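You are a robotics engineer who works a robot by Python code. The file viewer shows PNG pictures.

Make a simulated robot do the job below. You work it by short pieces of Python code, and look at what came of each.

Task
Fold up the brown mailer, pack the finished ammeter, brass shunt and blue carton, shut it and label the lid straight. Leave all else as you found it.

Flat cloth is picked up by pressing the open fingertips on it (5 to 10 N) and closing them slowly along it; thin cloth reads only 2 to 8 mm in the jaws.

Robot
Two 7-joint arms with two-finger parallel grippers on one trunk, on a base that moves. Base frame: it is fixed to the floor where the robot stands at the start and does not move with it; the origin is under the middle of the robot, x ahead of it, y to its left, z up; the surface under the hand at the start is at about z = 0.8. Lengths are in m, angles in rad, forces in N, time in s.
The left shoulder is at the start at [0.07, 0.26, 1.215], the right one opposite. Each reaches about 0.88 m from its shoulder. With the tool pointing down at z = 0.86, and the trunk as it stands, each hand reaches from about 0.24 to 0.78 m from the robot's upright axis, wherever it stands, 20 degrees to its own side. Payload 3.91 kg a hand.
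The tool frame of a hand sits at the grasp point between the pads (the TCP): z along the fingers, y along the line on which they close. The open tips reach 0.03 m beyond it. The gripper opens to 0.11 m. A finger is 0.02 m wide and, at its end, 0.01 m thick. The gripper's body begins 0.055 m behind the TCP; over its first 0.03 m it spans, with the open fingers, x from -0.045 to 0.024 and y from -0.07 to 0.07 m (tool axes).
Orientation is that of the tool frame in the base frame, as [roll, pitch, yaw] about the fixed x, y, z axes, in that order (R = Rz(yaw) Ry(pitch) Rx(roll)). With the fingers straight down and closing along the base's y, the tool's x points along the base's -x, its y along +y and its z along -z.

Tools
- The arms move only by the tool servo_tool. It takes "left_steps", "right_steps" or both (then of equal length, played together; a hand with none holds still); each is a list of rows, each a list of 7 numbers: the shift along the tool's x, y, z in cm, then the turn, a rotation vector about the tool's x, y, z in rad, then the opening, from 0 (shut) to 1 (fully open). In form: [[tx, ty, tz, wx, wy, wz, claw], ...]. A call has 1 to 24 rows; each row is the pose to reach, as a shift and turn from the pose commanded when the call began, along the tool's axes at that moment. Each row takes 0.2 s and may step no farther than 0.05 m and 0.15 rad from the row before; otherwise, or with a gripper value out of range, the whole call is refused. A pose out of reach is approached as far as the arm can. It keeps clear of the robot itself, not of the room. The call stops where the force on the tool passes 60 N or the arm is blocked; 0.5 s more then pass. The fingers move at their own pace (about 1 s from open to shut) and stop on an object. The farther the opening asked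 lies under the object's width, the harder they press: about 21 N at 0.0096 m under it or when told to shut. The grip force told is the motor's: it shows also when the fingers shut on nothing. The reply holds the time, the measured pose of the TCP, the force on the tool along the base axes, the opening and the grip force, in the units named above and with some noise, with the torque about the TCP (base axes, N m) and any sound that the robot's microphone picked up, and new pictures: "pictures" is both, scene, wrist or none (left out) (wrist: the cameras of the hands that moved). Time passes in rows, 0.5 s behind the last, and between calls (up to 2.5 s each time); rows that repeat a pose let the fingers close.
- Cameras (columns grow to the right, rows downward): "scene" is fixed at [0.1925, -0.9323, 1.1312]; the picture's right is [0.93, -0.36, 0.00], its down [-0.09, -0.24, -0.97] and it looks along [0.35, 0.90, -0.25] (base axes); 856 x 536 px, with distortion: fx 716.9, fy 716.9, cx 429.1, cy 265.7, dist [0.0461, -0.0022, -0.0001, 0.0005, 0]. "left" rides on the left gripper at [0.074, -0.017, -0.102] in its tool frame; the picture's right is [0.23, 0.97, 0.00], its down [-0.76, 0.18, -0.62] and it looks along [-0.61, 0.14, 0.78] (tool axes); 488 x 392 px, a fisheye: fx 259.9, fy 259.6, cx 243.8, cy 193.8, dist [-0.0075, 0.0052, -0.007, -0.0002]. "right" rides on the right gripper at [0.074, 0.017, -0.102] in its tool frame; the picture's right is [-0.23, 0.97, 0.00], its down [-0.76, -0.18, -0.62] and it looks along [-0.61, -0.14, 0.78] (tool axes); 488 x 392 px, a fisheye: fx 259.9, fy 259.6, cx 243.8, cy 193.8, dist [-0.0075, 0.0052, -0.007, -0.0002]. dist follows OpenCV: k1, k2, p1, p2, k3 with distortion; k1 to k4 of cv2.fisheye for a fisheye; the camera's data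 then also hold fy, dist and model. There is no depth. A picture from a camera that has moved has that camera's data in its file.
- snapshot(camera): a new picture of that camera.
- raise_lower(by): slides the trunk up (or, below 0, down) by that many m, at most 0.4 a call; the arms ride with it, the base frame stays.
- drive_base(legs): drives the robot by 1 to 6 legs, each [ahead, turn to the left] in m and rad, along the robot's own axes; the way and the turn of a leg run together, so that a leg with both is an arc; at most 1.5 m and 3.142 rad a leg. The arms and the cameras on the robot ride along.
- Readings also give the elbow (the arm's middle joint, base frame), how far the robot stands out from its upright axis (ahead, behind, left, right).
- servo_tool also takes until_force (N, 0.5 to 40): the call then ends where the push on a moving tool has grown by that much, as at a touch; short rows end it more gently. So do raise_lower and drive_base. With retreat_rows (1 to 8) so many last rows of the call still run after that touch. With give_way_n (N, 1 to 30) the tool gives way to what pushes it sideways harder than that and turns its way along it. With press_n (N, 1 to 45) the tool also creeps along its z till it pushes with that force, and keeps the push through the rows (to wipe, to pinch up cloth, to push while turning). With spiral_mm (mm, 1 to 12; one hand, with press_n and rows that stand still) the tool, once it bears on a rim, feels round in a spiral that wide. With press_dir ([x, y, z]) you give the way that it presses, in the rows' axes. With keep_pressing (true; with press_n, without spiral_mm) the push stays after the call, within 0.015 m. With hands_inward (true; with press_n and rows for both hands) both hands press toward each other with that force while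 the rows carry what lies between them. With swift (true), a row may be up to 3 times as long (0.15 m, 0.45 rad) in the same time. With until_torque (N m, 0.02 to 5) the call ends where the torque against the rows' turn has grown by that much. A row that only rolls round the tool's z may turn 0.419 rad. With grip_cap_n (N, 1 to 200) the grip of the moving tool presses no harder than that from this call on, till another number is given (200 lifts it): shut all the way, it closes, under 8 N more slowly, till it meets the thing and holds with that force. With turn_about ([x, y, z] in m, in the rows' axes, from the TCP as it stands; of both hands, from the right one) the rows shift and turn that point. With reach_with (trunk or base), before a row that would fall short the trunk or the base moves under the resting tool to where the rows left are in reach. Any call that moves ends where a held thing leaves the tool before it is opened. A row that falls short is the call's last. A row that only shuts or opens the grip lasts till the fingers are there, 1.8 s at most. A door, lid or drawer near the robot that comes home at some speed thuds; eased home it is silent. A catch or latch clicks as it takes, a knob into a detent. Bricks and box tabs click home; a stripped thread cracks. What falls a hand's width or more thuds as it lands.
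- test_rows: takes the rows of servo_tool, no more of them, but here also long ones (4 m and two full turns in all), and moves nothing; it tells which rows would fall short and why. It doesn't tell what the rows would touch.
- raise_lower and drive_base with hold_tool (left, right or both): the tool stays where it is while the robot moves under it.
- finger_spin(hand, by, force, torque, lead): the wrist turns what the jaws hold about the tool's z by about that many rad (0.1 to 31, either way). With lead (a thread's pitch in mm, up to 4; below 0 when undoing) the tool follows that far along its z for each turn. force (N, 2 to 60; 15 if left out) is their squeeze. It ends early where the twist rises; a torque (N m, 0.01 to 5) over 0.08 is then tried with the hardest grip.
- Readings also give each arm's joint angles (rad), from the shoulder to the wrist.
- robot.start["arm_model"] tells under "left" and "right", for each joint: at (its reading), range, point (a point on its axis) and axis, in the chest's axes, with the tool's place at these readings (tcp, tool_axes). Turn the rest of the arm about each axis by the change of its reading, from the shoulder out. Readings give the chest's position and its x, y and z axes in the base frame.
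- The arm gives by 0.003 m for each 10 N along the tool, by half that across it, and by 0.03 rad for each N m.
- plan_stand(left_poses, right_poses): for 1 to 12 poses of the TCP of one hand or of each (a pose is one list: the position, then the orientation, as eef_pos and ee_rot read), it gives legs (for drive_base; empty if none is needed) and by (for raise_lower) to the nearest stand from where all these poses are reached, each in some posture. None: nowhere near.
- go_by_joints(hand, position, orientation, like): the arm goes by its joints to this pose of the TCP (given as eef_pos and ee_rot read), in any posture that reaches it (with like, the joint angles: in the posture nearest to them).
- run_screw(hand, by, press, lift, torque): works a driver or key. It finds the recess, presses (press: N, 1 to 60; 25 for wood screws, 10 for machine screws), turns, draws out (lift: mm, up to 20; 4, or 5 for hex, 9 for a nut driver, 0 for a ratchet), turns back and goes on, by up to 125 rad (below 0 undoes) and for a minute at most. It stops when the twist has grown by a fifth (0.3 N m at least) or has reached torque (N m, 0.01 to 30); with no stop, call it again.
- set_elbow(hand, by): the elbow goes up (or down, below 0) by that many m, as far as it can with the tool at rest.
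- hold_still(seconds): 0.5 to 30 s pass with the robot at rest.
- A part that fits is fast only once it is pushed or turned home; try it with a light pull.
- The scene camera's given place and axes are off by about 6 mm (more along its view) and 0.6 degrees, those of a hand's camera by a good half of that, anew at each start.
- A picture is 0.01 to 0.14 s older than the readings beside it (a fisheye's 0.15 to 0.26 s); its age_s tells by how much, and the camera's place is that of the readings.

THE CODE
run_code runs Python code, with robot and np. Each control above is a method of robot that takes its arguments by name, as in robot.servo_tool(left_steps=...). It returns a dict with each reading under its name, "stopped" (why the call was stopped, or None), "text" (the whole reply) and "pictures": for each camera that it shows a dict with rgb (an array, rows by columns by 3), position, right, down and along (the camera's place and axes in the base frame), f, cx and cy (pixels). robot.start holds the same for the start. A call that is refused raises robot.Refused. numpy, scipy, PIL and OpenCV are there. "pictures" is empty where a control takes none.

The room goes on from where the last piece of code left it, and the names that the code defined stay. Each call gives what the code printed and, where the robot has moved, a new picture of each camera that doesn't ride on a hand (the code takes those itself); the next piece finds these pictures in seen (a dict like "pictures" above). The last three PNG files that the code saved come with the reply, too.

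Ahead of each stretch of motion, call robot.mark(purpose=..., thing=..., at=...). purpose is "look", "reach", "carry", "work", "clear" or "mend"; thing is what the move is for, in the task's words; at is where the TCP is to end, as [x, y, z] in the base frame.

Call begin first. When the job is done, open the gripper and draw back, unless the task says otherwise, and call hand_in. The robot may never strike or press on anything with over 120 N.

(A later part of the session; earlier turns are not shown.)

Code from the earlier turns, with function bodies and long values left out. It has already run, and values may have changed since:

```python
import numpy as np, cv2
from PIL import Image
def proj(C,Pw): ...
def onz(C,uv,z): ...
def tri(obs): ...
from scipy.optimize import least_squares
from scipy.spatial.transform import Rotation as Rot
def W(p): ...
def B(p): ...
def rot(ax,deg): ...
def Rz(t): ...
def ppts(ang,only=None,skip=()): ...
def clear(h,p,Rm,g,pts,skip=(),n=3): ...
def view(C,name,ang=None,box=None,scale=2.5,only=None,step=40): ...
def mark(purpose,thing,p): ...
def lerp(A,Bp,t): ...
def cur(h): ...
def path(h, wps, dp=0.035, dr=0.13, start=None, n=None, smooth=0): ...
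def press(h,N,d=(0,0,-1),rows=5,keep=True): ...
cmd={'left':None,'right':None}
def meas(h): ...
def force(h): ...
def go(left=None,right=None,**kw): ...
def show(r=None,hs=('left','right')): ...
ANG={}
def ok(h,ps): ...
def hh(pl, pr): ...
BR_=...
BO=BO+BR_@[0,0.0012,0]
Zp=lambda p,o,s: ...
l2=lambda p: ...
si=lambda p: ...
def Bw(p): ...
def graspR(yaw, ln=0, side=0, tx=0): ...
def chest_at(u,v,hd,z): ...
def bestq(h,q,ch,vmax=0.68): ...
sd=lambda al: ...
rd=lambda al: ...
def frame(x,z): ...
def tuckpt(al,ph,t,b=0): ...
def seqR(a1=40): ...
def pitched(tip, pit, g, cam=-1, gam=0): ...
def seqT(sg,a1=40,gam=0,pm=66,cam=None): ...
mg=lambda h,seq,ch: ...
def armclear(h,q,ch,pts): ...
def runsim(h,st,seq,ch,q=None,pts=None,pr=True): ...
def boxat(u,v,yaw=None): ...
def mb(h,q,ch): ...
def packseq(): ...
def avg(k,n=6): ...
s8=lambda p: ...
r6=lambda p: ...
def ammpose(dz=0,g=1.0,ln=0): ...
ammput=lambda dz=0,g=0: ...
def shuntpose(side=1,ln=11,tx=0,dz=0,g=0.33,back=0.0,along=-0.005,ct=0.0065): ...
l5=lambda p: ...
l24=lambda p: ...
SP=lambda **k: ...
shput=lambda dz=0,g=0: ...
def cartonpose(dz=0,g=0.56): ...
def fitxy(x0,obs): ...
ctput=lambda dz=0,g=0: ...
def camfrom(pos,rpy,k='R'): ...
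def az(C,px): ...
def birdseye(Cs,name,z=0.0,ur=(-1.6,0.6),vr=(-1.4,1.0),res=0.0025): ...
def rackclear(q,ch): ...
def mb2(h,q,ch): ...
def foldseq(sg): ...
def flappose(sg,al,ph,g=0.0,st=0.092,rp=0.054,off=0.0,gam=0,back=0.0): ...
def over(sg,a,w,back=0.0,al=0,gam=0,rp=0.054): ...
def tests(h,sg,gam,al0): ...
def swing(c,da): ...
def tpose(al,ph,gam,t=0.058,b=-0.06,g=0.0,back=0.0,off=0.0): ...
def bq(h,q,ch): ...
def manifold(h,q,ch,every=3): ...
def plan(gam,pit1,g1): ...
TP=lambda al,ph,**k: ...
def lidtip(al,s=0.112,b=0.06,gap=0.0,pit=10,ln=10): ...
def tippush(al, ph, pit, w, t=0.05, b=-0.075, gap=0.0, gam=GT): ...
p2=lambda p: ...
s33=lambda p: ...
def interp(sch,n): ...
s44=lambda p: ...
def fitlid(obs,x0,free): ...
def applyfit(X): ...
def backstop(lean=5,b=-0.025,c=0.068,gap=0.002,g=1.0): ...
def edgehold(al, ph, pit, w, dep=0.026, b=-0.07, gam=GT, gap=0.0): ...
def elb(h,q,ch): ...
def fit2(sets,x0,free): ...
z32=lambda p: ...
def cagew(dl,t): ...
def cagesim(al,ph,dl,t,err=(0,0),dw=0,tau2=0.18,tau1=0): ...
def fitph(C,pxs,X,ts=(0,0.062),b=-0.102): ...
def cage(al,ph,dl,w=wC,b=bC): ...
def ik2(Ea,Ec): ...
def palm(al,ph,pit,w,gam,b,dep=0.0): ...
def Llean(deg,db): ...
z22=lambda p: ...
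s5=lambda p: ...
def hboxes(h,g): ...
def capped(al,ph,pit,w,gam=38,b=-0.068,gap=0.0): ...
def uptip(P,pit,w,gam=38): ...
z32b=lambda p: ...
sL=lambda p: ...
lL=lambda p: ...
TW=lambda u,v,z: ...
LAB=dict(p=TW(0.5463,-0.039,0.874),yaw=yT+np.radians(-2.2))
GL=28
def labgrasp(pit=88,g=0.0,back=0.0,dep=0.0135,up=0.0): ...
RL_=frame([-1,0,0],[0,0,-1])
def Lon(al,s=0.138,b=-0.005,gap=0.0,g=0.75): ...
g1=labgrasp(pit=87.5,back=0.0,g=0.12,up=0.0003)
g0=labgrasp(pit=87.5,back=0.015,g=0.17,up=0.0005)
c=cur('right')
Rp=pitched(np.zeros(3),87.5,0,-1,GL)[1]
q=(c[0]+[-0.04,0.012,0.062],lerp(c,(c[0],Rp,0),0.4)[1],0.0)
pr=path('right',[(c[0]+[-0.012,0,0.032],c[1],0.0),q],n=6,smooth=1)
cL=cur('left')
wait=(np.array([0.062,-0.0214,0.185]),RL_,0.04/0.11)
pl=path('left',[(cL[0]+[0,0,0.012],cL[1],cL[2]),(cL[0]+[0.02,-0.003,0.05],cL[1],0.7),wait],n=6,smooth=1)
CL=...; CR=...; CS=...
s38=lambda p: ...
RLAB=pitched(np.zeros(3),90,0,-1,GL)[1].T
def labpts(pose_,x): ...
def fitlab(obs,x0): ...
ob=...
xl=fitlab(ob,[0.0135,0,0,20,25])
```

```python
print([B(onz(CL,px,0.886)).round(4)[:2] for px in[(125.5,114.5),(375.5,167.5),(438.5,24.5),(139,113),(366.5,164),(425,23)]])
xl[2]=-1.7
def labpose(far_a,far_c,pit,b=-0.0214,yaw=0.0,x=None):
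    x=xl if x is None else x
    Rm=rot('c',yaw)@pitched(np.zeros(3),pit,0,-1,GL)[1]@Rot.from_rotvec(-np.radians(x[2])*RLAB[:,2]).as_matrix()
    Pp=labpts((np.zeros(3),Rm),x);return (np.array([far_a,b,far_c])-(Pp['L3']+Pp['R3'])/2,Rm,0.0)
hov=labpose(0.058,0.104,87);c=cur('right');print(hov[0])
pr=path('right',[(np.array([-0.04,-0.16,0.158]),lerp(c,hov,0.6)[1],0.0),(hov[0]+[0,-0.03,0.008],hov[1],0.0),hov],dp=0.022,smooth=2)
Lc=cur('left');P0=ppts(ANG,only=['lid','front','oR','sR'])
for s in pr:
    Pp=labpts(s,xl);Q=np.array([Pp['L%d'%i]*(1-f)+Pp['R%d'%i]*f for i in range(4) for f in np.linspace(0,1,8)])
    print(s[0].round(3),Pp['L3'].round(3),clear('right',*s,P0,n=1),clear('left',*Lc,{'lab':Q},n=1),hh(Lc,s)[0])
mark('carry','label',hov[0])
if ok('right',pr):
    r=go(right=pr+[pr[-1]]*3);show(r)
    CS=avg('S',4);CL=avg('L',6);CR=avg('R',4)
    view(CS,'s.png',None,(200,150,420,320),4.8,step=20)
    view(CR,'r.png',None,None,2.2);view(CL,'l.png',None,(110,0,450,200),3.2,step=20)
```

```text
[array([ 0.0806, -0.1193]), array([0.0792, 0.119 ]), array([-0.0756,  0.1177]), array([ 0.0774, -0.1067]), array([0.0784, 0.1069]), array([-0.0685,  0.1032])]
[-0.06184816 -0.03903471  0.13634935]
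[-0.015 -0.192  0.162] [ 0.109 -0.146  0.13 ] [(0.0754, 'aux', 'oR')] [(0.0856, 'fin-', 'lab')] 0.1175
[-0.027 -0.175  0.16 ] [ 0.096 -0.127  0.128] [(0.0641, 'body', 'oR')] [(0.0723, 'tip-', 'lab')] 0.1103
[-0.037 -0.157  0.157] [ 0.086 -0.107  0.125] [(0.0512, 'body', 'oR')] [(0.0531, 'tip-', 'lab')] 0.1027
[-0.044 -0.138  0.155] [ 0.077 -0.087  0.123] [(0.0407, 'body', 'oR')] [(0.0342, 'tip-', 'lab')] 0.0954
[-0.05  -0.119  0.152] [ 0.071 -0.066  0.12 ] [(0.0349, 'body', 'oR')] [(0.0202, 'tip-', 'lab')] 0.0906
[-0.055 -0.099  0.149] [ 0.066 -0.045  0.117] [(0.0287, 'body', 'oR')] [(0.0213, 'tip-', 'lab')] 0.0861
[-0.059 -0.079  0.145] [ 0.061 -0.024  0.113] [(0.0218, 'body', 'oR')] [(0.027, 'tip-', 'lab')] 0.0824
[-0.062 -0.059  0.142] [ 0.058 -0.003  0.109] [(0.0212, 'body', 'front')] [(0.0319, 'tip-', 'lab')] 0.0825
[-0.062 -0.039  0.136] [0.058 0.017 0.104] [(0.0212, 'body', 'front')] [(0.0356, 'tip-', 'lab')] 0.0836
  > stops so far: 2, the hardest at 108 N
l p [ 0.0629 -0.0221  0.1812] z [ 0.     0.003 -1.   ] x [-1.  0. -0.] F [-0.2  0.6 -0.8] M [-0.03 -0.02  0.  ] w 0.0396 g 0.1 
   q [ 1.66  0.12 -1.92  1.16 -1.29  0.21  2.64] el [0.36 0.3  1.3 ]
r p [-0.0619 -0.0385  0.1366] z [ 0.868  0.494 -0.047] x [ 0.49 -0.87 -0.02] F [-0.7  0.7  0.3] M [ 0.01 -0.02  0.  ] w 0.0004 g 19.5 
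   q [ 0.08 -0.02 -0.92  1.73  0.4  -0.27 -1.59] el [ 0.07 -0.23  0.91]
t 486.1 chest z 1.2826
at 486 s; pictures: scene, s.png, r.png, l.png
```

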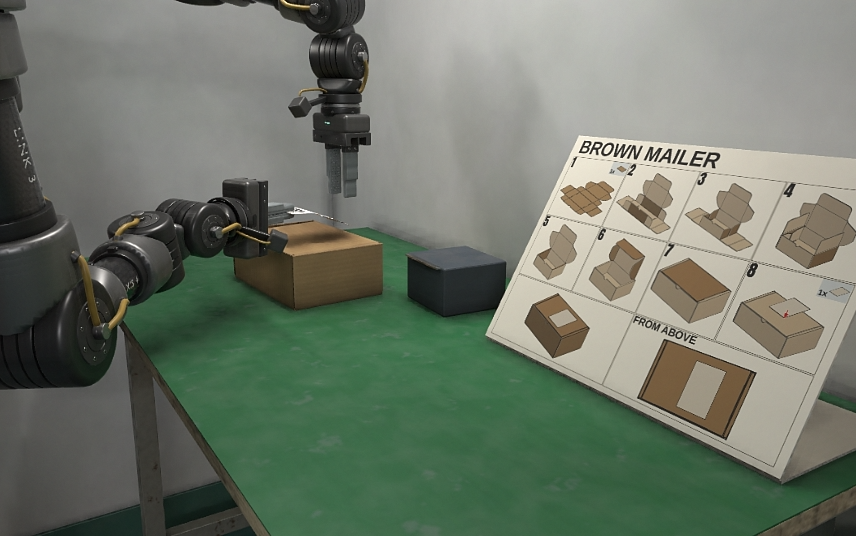

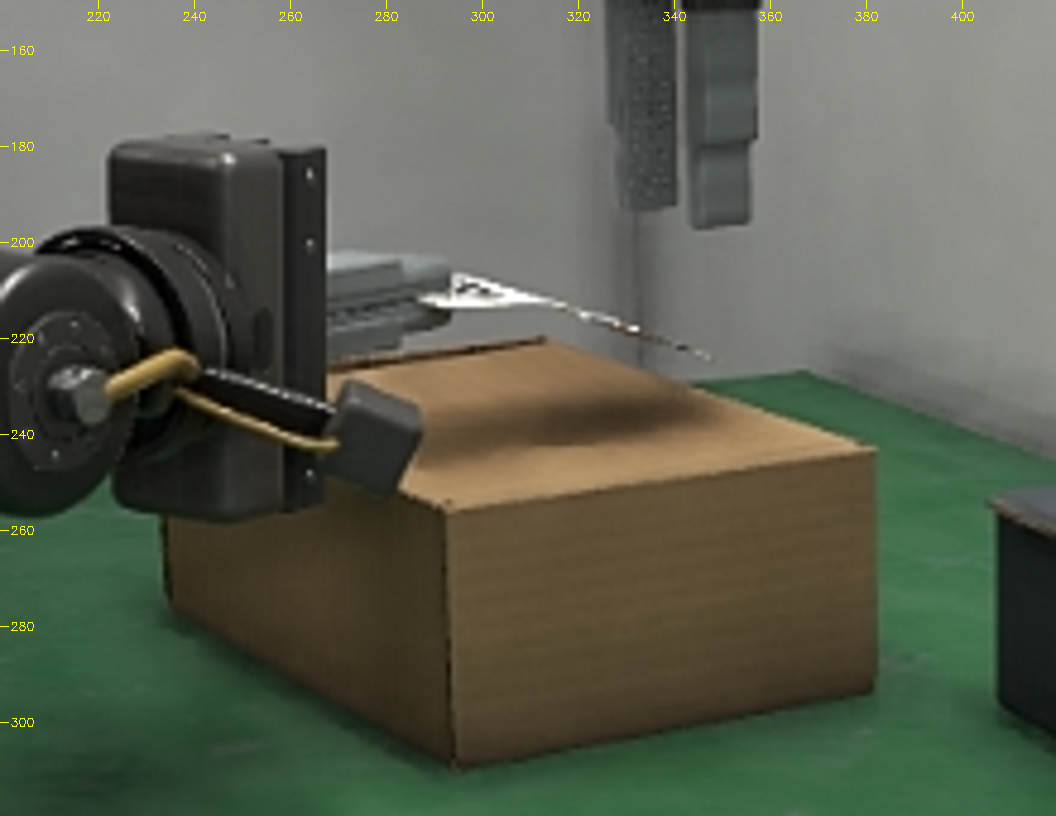

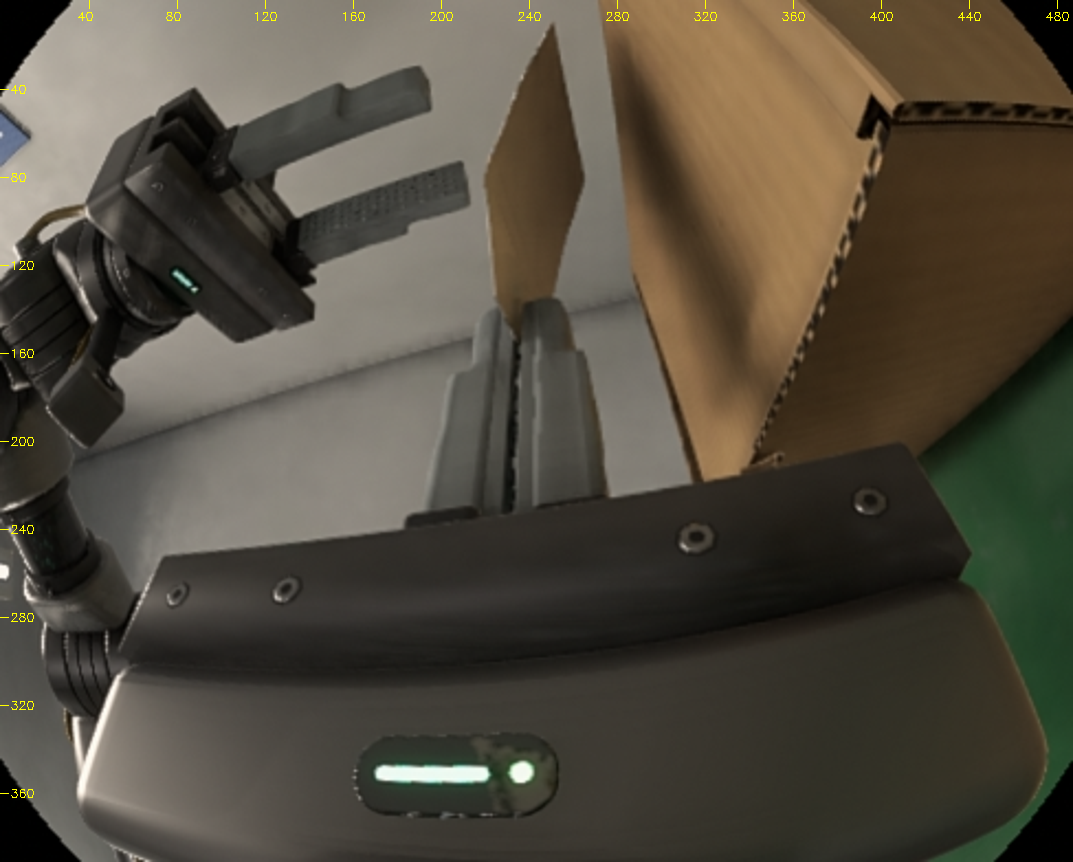

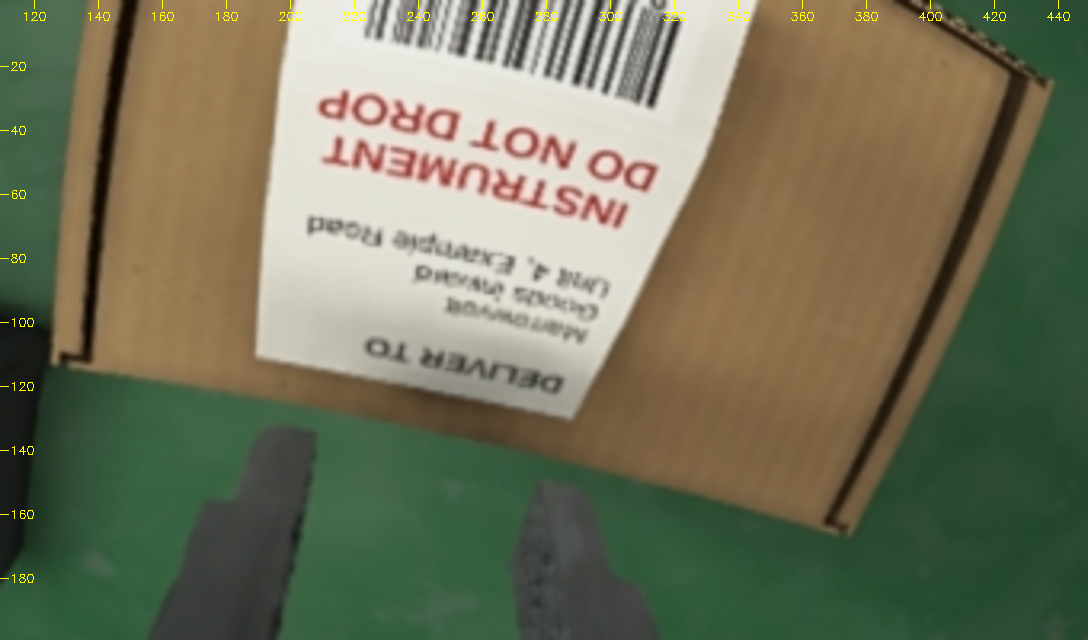

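```python
l32=lambda p:Zp(p,(110,0),3.2);s48=lambda p:Zp(p,(200,150),4.8)
pR,e=tri([(CL,np.array(l32((256,357)))),(CS,np.array(s48((713,358)))),(CR,np.array(z22((553,21))))]);print('far right',B(pR).round(4),e)
pL,e=tri([(CL,np.array(l32((573,420)))),(CR,np.array(z22((584,180))))]);print('far left',B(pL).round(4),e)
for z in(0.902,0.904,0.906):
    a_,b_=B(onz(CL,l32((256,357)),z)),B(onz(CL,l32((573,420)),z));print(z,a_.round(4),b_.round(4),'w',np.linalg.norm(a_-b_).round(4),'yaw',np.degrees(np.arctan2(-(b_-a_)[0],(b_-a_)[1])).round(2))
bk=np.array([B(onz(CL,l32(q),0.886)) for q in[(95,369),(250,393),(600,462),(820,530)]]);print(bk.round(4),'back yaw',np.degrees(-np.polyfit(bk[:,1],bk[:,0],1)[0]).round(2))
for nm,qs in(('right',[(82,2),(63,200),(53,360)]),('left',[(1052,92),(950,330),(850,533)])):
    sdp=np.array([B(onz(CL,l32(q),0.8865)) for q in qs]);print(nm,sdp.round(4)[:,:2].tolist(),np.degrees(np.polyfit(sdp[:,0],sdp[:,1],1)[0]).round(2))
print('seg1',[B(onz(CL,l32(q),z)).round(4) for q,z in[((286,2),0.9345),((758,2),0.935),((710,152),0.934)]])
print({k:v.round(4) for k,v in labpts(meas('right'),xl).items()})
```

```text
far right [ 0.0569 -0.0591  0.1063] [array([ 2.9, -3.7]), array([2. , 0.7]), array([-3.5,  1. ])]
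far left [0.0585 0.0163 0.1044] [array([ 2.1, -1.1]), array([-0.6, -1.9])]
0.902 [ 0.062  -0.0614  0.102 ] [0.0608 0.0157 0.102 ] w 0.077 yaw 0.89
0.904 [ 0.0612 -0.0611  0.104 ] [0.06   0.0151 0.104 ] w 0.0762 yaw 0.89
0.906 [ 0.0603 -0.0609  0.106 ] [0.0592 0.0145 0.106 ] w 0.0753 yaw 0.89
[[ 0.0792 -0.1065  0.086 ]
 [ 0.0788 -0.0635  0.086 ]
 [ 0.0772  0.0316  0.086 ]
 [ 0.0799  0.1068  0.086 ]] back yaw -0.05
right [[-0.0166, -0.1202], [0.0339, -0.1185], [0.078, -0.1187]] 0.96
left [[-0.0719, 0.1183], [0.007, 0.1162], [0.0777, 0.1173]] -0.4
seg1 [array([-0.0187, -0.0638,  0.1345]), array([-0.0421,  0.0133,  0.135 ]), array([-0.0114,  0.014 ,  0.134 ])]
{'L0': array([-0.0501,  0.0171,  0.1359]), 'R0': array([-0.0502, -0.0589,  0.1361]), 'L1': array([-0.0115,  0.017 ,  0.1339]), 'R1': array([-0.0116, -0.059 ,  0.134 ]), 'L2': array([0.0265, 0.017 , 0.1266]), 'R2': array([ 0.0264, -0.059 ,  0.1267]), 'L3': array([0.058 , 0.0169, 0.1041]), 'R3': array([ 0.0579, -0.0591,  0.1042])}
at 486 s; pictures: none, as the robot has not moved
```

```python
m=cur('right');Pp=labpts(m,xl);far=(Pp['L3']+Pp['R3'])/2;print(far)
yw=-0.7;fa=far[0]-0.0004;fb=far[2]*0+far[1]+0.0008
def lay(h,pit,Lc):
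    Rm=labpose(0,0,pit,yaw=yw)[1];Pq=labpts((np.zeros(3),Rm),xl);H1=(Pq['L1']+Pq['R1'])/2
    tgt=np.array([fa,fb,0.0855])+rot('c',yw)@[-np.sqrt(Lc**2-h*h),0,h]
    return (tgt-H1,Rm,0.0)
s1=labpose(fa,0.095,87,b=fb,yaw=yw);s2=labpose(fa,0.0865,87,b=fb,yaw=yw)
seq=[s1,s2]+[lay(h,p,L_) for h,p,L_ in((0.025,85.5,0.0761),(0.02,83.5,0.0765),(0.015,81,0.0769),(0.011,79,0.0772))]
for s in seq: print(s[0].round(4),clear('right',*s,P0,n=2))
mark('carry','label onto the lid',seq[-1][0])
if ok('right',seq):
    r=go(right=seq+[seq[-1]]*2,until_force=4);show(r)
    CS=avg('S',4);CL=avg('L',6);CR=avg('R',4)
    view(CS,'s.png',None,(230,180,400,290),6.2,step=20)
    view(CR,'r.png',None,(160,0,400,220),4.4,step=20);view(CL,'l.png',None,(110,0,450,200),3.2,step=20)
```

```text
[ 0.05795511 -0.02125328  0.10408596]
[-0.0625 -0.0366  0.1273] [(0.0219, 'body', 'front'), (0.0249, 'fin+', 'lid')]
[-0.0625 -0.0366  0.1188] [(0.0165, 'fin+', 'lid'), (0.0188, 'fin+', 'front')]
[-0.0648 -0.0366  0.1145] [(0.0119, 'fin+', 'lid'), (0.0146, 'fin+', 'front')]
[-0.0666 -0.0366  0.1112] [(0.0088, 'fin+', 'lid'), (0.0115, 'fin+', 'front')]
[-0.0679 -0.0366  0.1084] [(0.0057, 'fin+', 'lid'), (0.0079, 'tip+', 'lid')]
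[-0.0686 -0.0365  0.1061] [(0.0032, 'fin+', 'lid'), (0.0046, 'tip+', 'lid')]
  > stops so far: 2, the hardest at 108 N
l p [ 0.063  -0.0217  0.1811] z [ 0.     0.003 -1.   ] x [-1.  0. -0.] F [-0.7 -0.1 -0.2] M [-0.    0.02  0.02] w 0.0396 g 0.0 
   q [ 1.66  0.12 -1.92  1.16 -1.29  0.21  2.64] el [0.36 0.3  1.3 ]
r p [-0.0679 -0.0359  0.1058] z [ 0.859  0.486 -0.163] x [ 0.48 -0.87 -0.1 ] F [ 0.3 -0.3  0.3] M [0.02 0.   0.  ] w 0.0004 g 19.5 
   q [ 0.06 -0.04 -0.91  1.7   0.4  -0.36 -1.54] el [ 0.05 -0.22  0.91]
t 488.2 chest z 1.2826
at 488 s; pictures: scene, s.png, r.png, l.png
```

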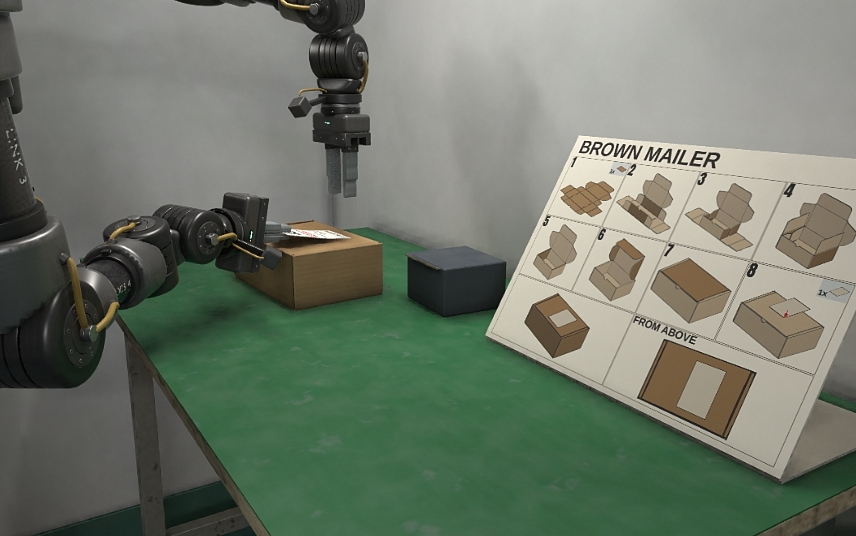

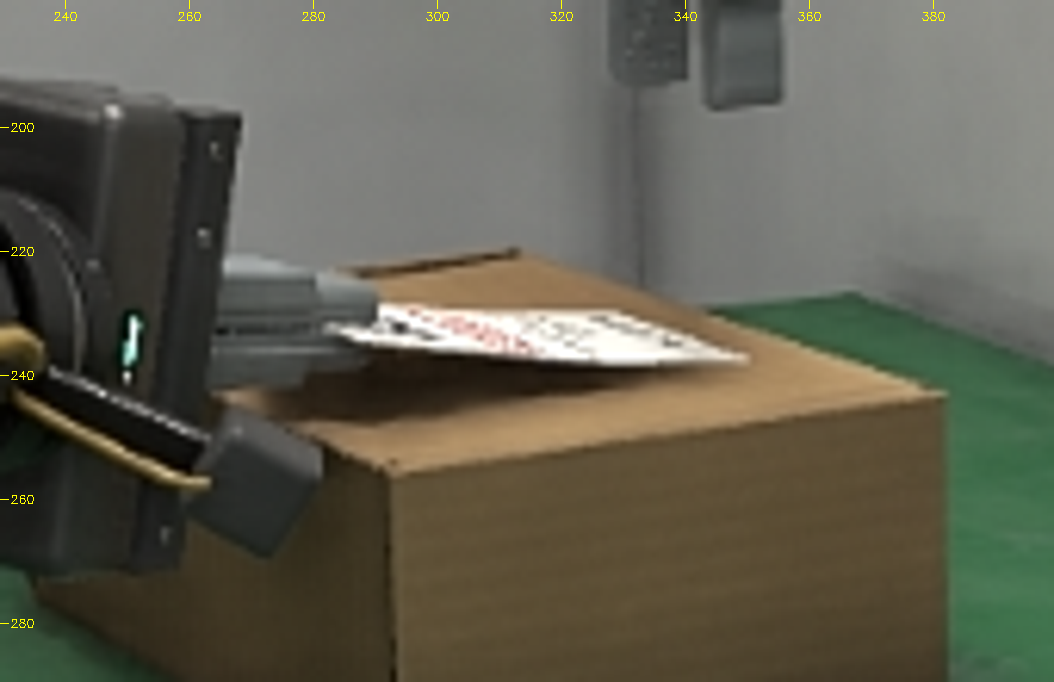

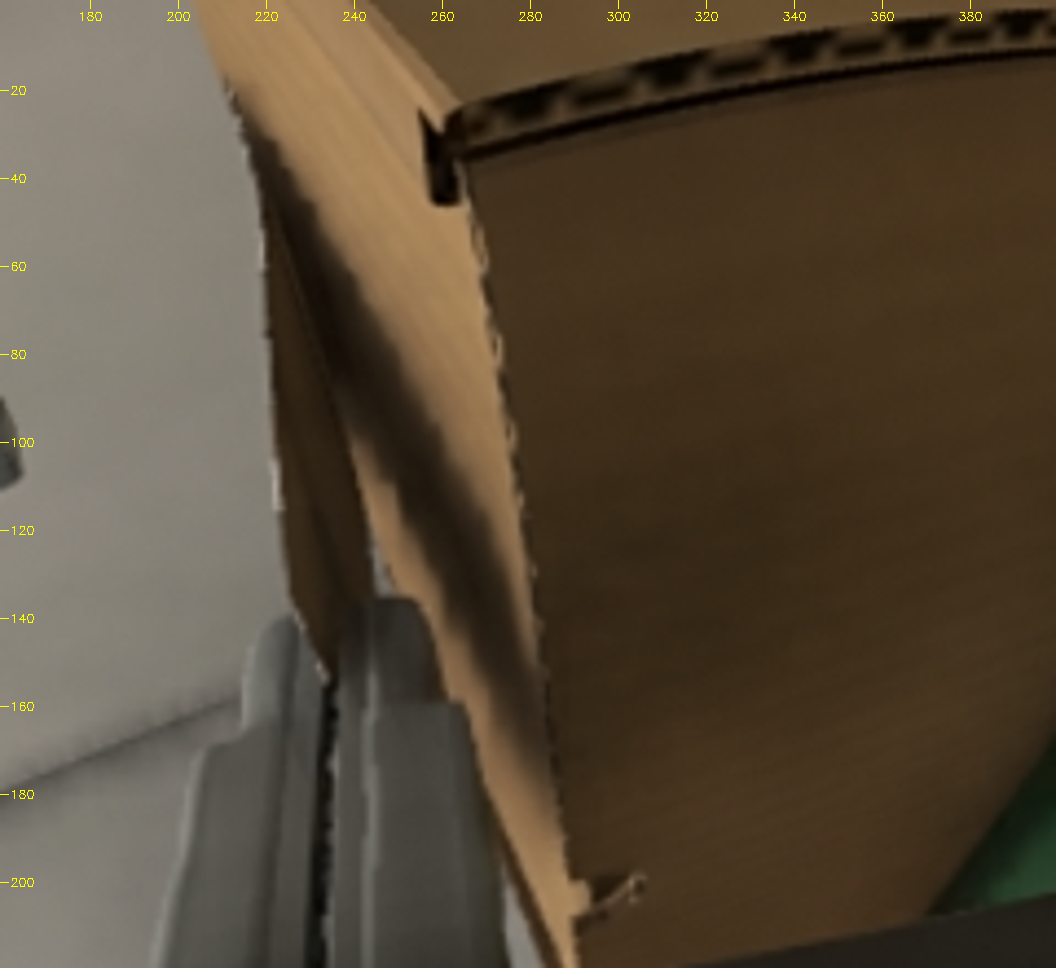

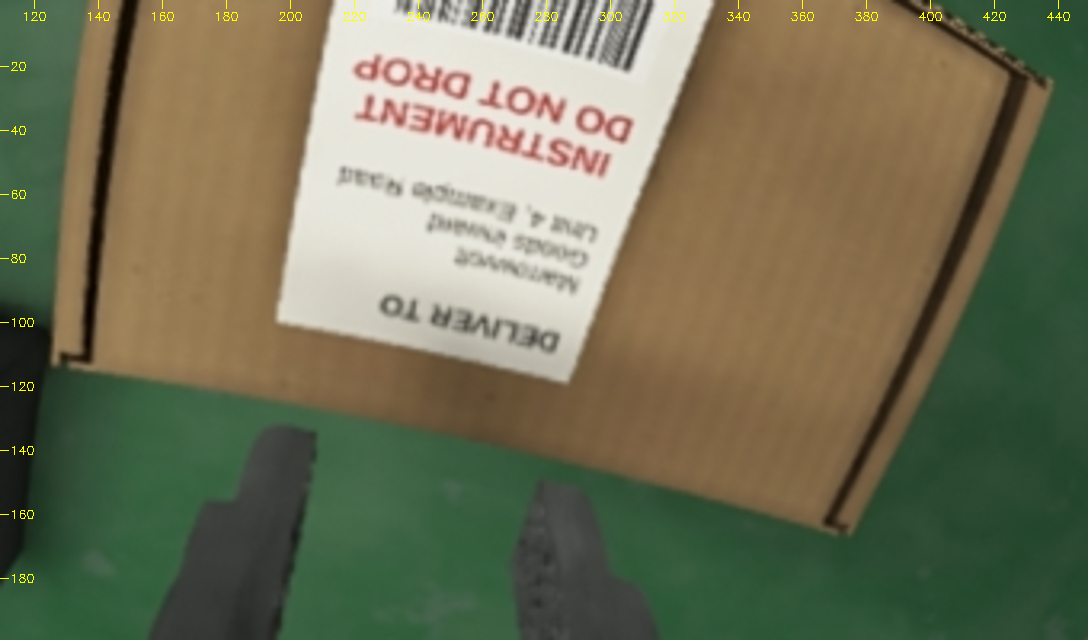

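```python
a_,b_=B(onz(CL,l32((276,322)),0.886)),B(onz(CL,l32((569,383)),0.886));print(a_.round(4),b_.round(4),'w',np.linalg.norm(a_-b_).round(4),'yaw',np.degrees(np.arctan2(-(b_-a_)[0],(b_-a_)[1])).round(2))
bk=np.array([B(onz(CL,l32(q),0.886)) for q in[(95,369),(250,393),(600,462),(820,530)]]);print(bk.round(4))
print([B(onz(CL,l32(q),z)).round(4) for q,z in[((332,2),0.8985),((713,2),0.9015)]])
# sub-pixel edges in a top view of the lid
def topview(C,z=0.886,res=0.0004,ar=(-0.09,0.09),br=(-0.135,0.135)):
    A_,B_=np.meshgrid(np.arange(ar[1],ar[0],-res),np.arange(br[1],br[0],-res),indexing='ij')
    Pw=BO+np.c_[A_.ravel(),B_.ravel(),np.full(A_.size,z-BO[2])]@BR_.T;uv=proj(C,Pw).astype(np.float32).reshape(A_.shape+(2,))
    return cv2.remap(C['rgb'],uv[...,0],uv[...,1],cv2.INTER_CUBIC)
im=topview(CL,res=0.00028)
for a in(0.06,-0.056): cv2.line(im,(0,int((0.09-a)/0.00028)),(im.shape[1],int((0.09-a)/0.00028)),(255,0,0),1)
for b in(0.0158,-0.0602): cv2.line(im,(int((0.135-b)/0.00028),0),(int((0.135-b)/0.00028),im.shape[0]),(255,0,0),1)
Image.fromarray(im).save('t.png')
```

```text
[ 0.0581 -0.0595  0.086 ] [0.0574 0.0163 0.086 ] w 0.0758 yaw 0.6
[[ 0.0792 -0.1062  0.086 ]
 [ 0.0788 -0.0633  0.086 ]
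 [ 0.0772  0.0318  0.086 ]
 [ 0.0798  0.1069  0.086 ]]
[array([-0.0218, -0.0602,  0.0985]), array([-0.0445,  0.0156,  0.1015])]
at 488 s; pictures: t.png
```

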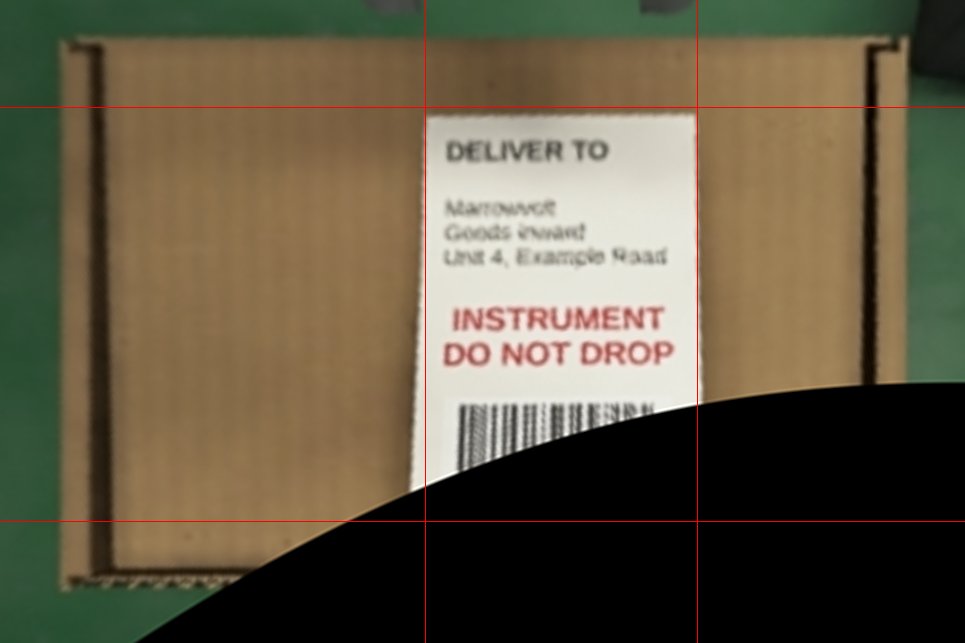

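```python
gL=cur('left')[2]
Lp=lambda a,c,b=-0.0216:(np.array([a,b,c+0.03]),RL_,gL)
pl=path('left',[Lp(0.046,0.115),Lp(0.040,0.096)],dp=0.02,smooth=1)
print(hh(Lp(0.04,0.085),cur('right')))
mark('work','label (press its far end on)',Lp(0.04,0.085)[0])
if ok('left',pl+[Lp(0.04,0.08)]):
    r=go(left=pl)
    r=go(left=[Lp(0.04,c_) for c_ in(0.092,0.088,0.086,0.0845,0.083,0.082,0.081)],until_force=6);show(r,hs=('left',))
    c=cur('right');y=c[1][:,1];w=0.008
    o=(c[0]-y*w/2,c[1],w/0.11);bk_=sd(79)
    pr=[(c[0]-y*w/4,c[1],w/0.11),o]+[(o[0]+bk_*d+[0,0,e],c[1],w/0.11) for d,e in((0.008,-0.001),(0.018,-0.002),(0.03,-0.002),(0.045,0))]
    print([clear('right',*s,P0,n=1)[0][0] for s in pr])
    mark('clear','label',pr[-1][0])
    if force('left')[2]>2.5 and ok('right',pr):
        r=go(right=pr+[pr[-1]]*2);show(r)
    CS=avg('S',4);CL=avg('L',6);CR=avg('R',4)
    view(CS,'s.png',None,(230,180,400,290),6.2,step=20)
    view(CR,'r.png',None,(120,0,400,240),3.8,step=20);Image.fromarray(topview(CL,z=0.8845,res=0.00028)).save('t.png')
```

```text
(0.058, 'R:body', 'L:cam')
  > stops so far: 2, the hardest at 108 N
  > stopped in row 4 (left hand): the force on the tool changed by as much as was asked; the commanded pose now lies on the row's line, as far along as the tool got
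l p [ 0.0404 -0.0225  0.1167] z [-0.001  0.002 -1.   ] x [-1.  0.  0.] F [0.4 0.1 1.3] M [-0.03 -0.   -0.02] w 0.0396 g 0.0 
   q [ 1.56  0.14 -1.95  1.23 -1.21  0.11  2.7 ] el [0.35 0.31 1.26]
t 491.3 chest z 1.2788
[0.0012, 0.0031, 0.0037, 0.006, 0.0081, 0.0152]
at 491 s; pictures: scene, s.png, r.png, t.png
```

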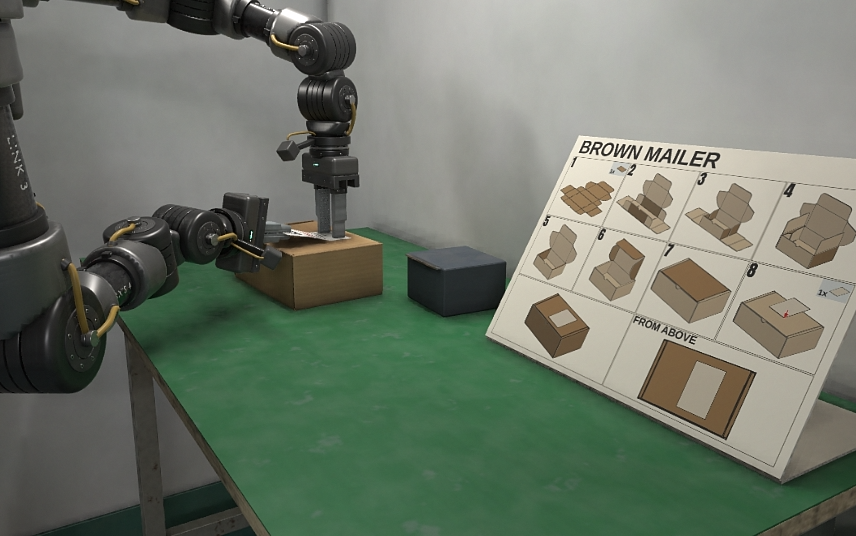

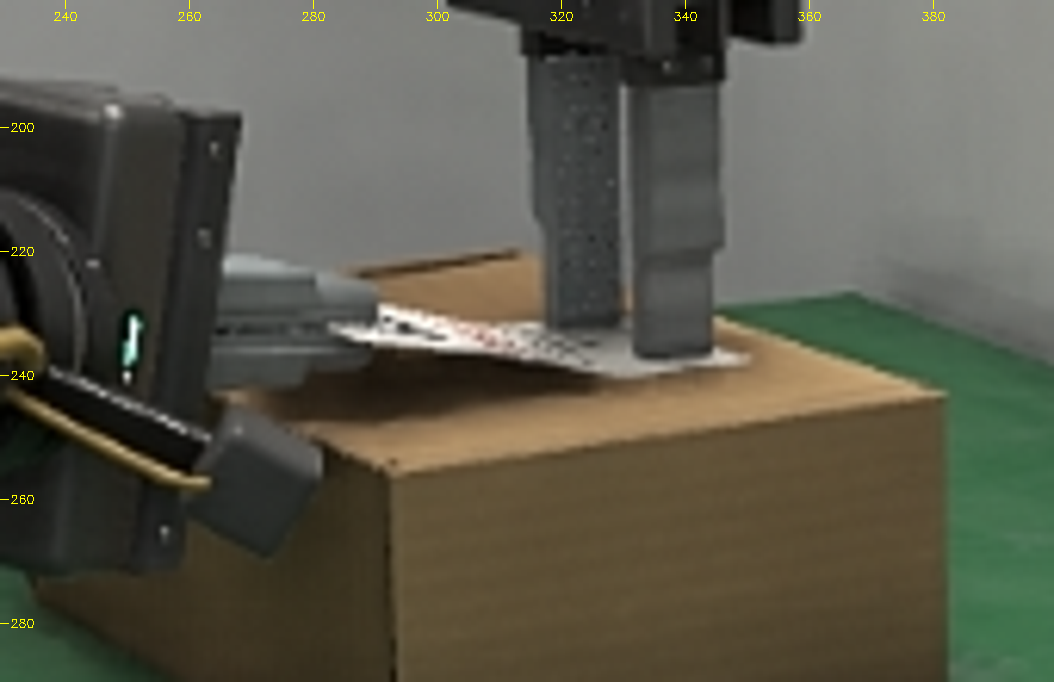

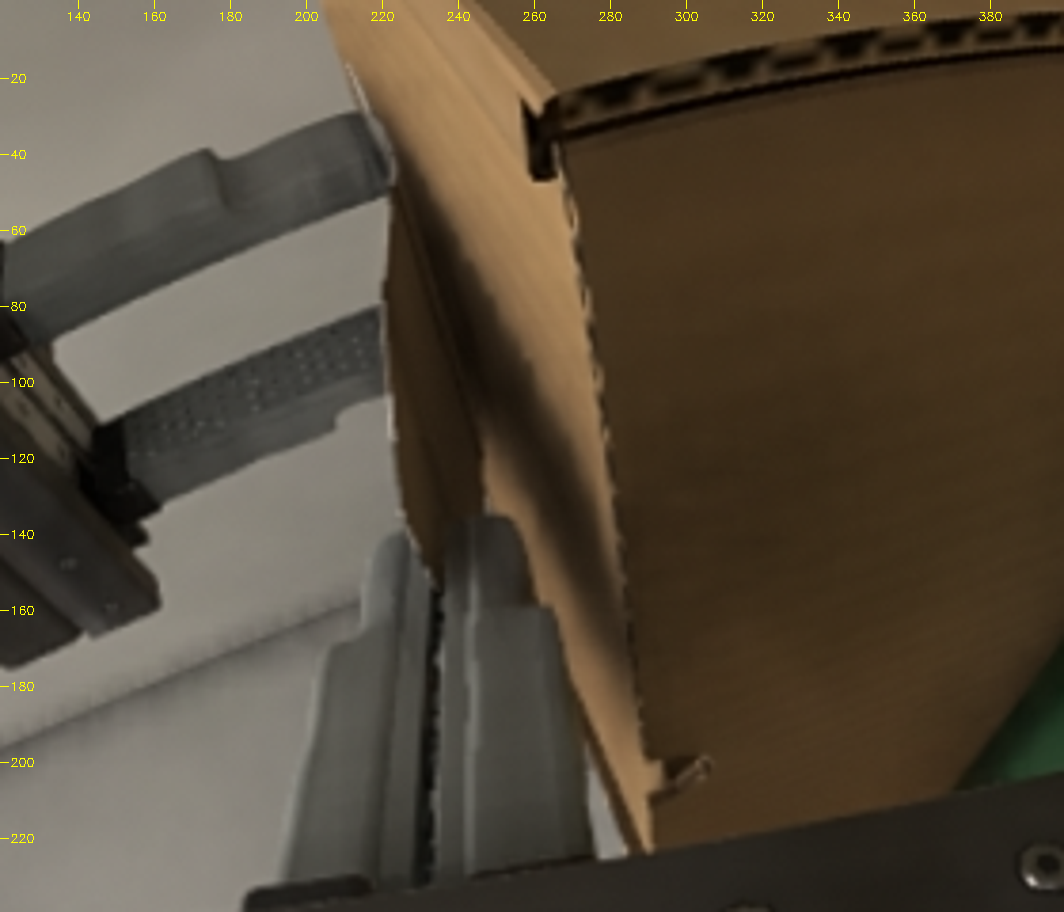

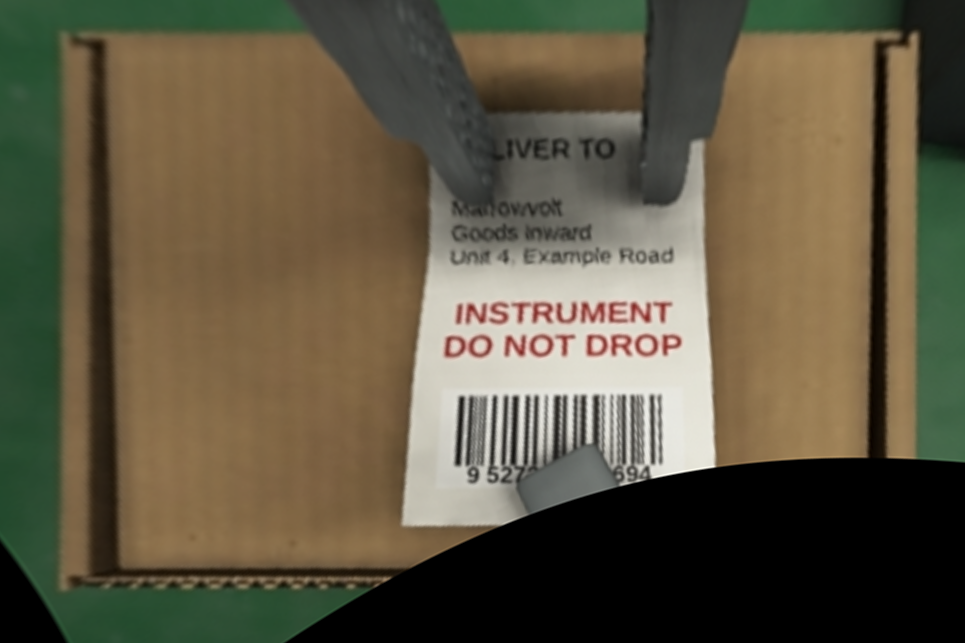

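```python
mark('work','label (press its far end on)',cur('left')[0])
r=press('left',7,rows=4);show(r,hs=('left',))
c=cur('right');y=c[1][:,1];w=0.008
o=(c[0]-y*w/2,c[1],w/0.11);bk_=sd(79)
pr=[(c[0]-y*w/4,c[1],w/0.11),o]+[(o[0]+bk_*d+[0,0,e],c[1],w/0.11) for d,e in((0.008,-0.001),(0.018,-0.002),(0.03,-0.002),(0.045,0))]
pr+=[(o[0]+[-0.065,-0.02,0.02],c[1],0.2),(o[0]+[-0.085,-0.045,0.03],c[1],0.35)]
mark('clear','label',pr[-1][0])
if force('left')[2]>3 and ok('right',pr):
    r=go(right=pr+[pr[-1]]);show(r)
CS=avg('S',4);CL=avg('L',6);CR=avg('R',4)
view(CS,'s.png',None,(230,180,400,290),6.2,step=20)
view(CR,'r.png',None,(120,0,400,240),3.8,step=20);Image.fromarray(topview(CL,z=0.8845,res=0.00028)).save('t.png')
```

```text
> left_still pressing with: 7
  > stops so far: 2, the hardest at 108 N
l p [ 0.0405 -0.0219  0.1152] z [ 0.003  0.001 -1.   ] x [-1.  0. -0.] F [-2.2  0.7  7.9] M [ 0.03 -0.05  0.01] w 0.0396 g 0.2 
   q [ 1.56  0.14 -1.95  1.23 -1.21  0.11  2.7 ] el [0.36 0.31 1.26]
t 492.3 chest z 1.2783
  > left_still pressing with: 7
  > stops so far: 2, the hardest at 108 N
l p [ 0.0405 -0.0222  0.1153] z [ 0.003  0.001 -1.   ] x [-1.  0. -0.] F [-1.5  0.2  5.9] M [ 0.01 -0.03  0.02] w 0.0398 g 0.1 
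   q [ 1.56  0.14 -1.95  1.23 -1.21  0.11  2.7 ] el [0.36 0.31 1.26]
r p [-0.1531 -0.0811  0.1402] z [ 0.859  0.486 -0.164] x [ 0.48 -0.87 -0.09] F [-0.6  0.4 -0.9] M [-0.   -0.01 -0.03] w 0.0385 g 0.1 
   q [-0.14  0.07 -0.97  2.06  0.5  -0.45 -1.71] el [-0.02 -0.27  0.9 ]
t 495.0 chest z 1.2782
at 495 s; pictures: scene, s.png, r.png, t.png
```

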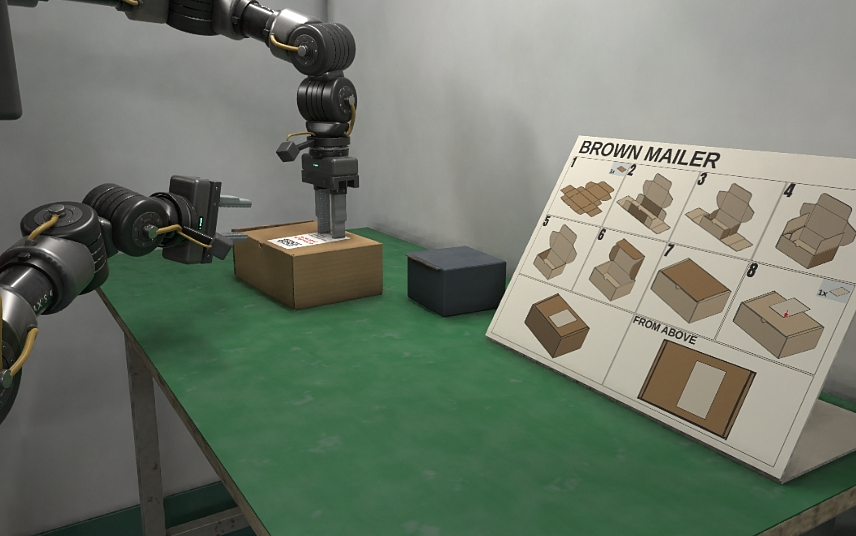

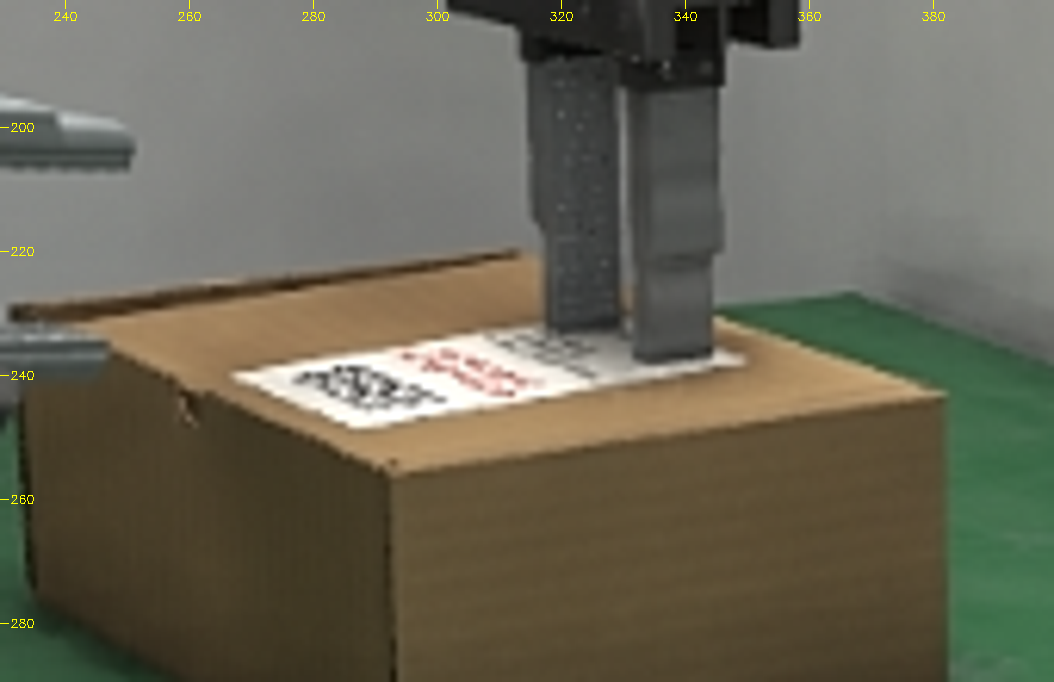

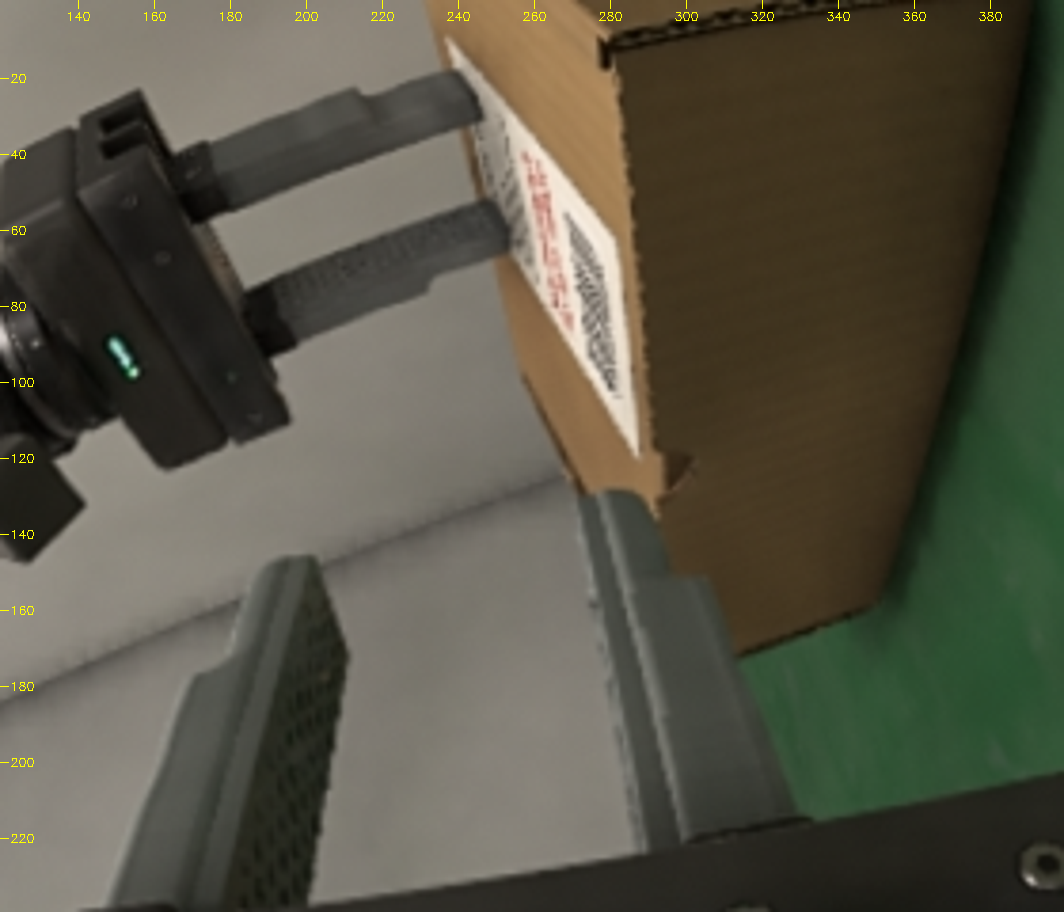

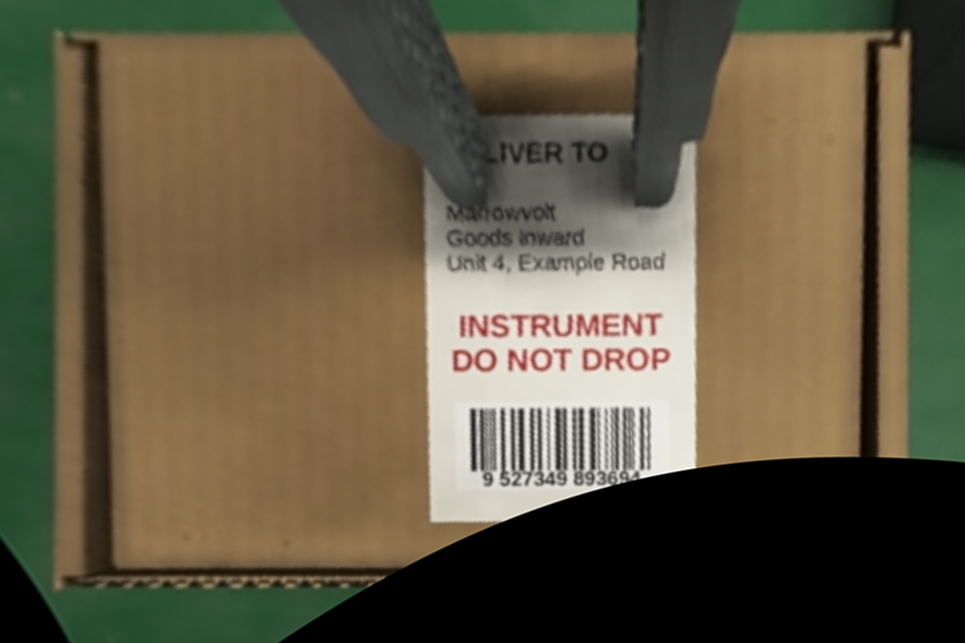

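```python
cmd['left']=None
c=cur('right');rb=(c[0]+[-0.05,-0.10,0.06],rot('b',12)@c[1],1.0);print(rb[1][:,2].round(2))
pr=path('right',[rb],n=5)
hop=lambda a0,a1,c1:[Lp(a0,0.094),Lp((a0+a1)/2,0.096),Lp(a1,0.093),Lp(a1,c1+0.003),Lp(a1,c1+0.0015)]
pl=hop(0.04,0.0,0.0855)
print(hh(Lp(-0.039,0.083),rb),hh(pl[-1],c))
mark('work','label (press its middle on)',Lp(0,0.085)[0])
if ok('left',pl) and ok('right',pr):
    r=go(left=pl,right=pr);show(r)
    r=press('left',7,rows=4,keep=False);show(r,hs=('left',))
    cmd['left']=None
    pl=hop(0.0,-0.039,0.0845)
    mark('work','label (press its near end on)',Lp(-0.039,0.084)[0])
    if ok('left',pl):
        r=go(left=pl);show(r,hs=('left',))
        r=press('left',7,rows=4,keep=False);show(r,hs=('left',))
CS=avg('S',4);CL=avg('L',6)
view(CS,'s.png',None,(210,180,400,320),5.5,step=20);view(CL,'l.png',None,None,2.2)
```

```text
[ 0.81  0.49 -0.34]
(0.1012, 'R:tip-', 'L:cam') (0.0538, 'R:tip-', 'L:cam')
TEST: right hand would fall short: row 5 (row 5: joint 4 at its end (1 is at the shoulder); short by 0.007 m and 0.017 rad; the last pose is in reach with the trunk moved by 0.05 m; with reach_with the robot looks for a place from which the rows are in reach)
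at 495 s; pictures: scene, s.png, l.png
```

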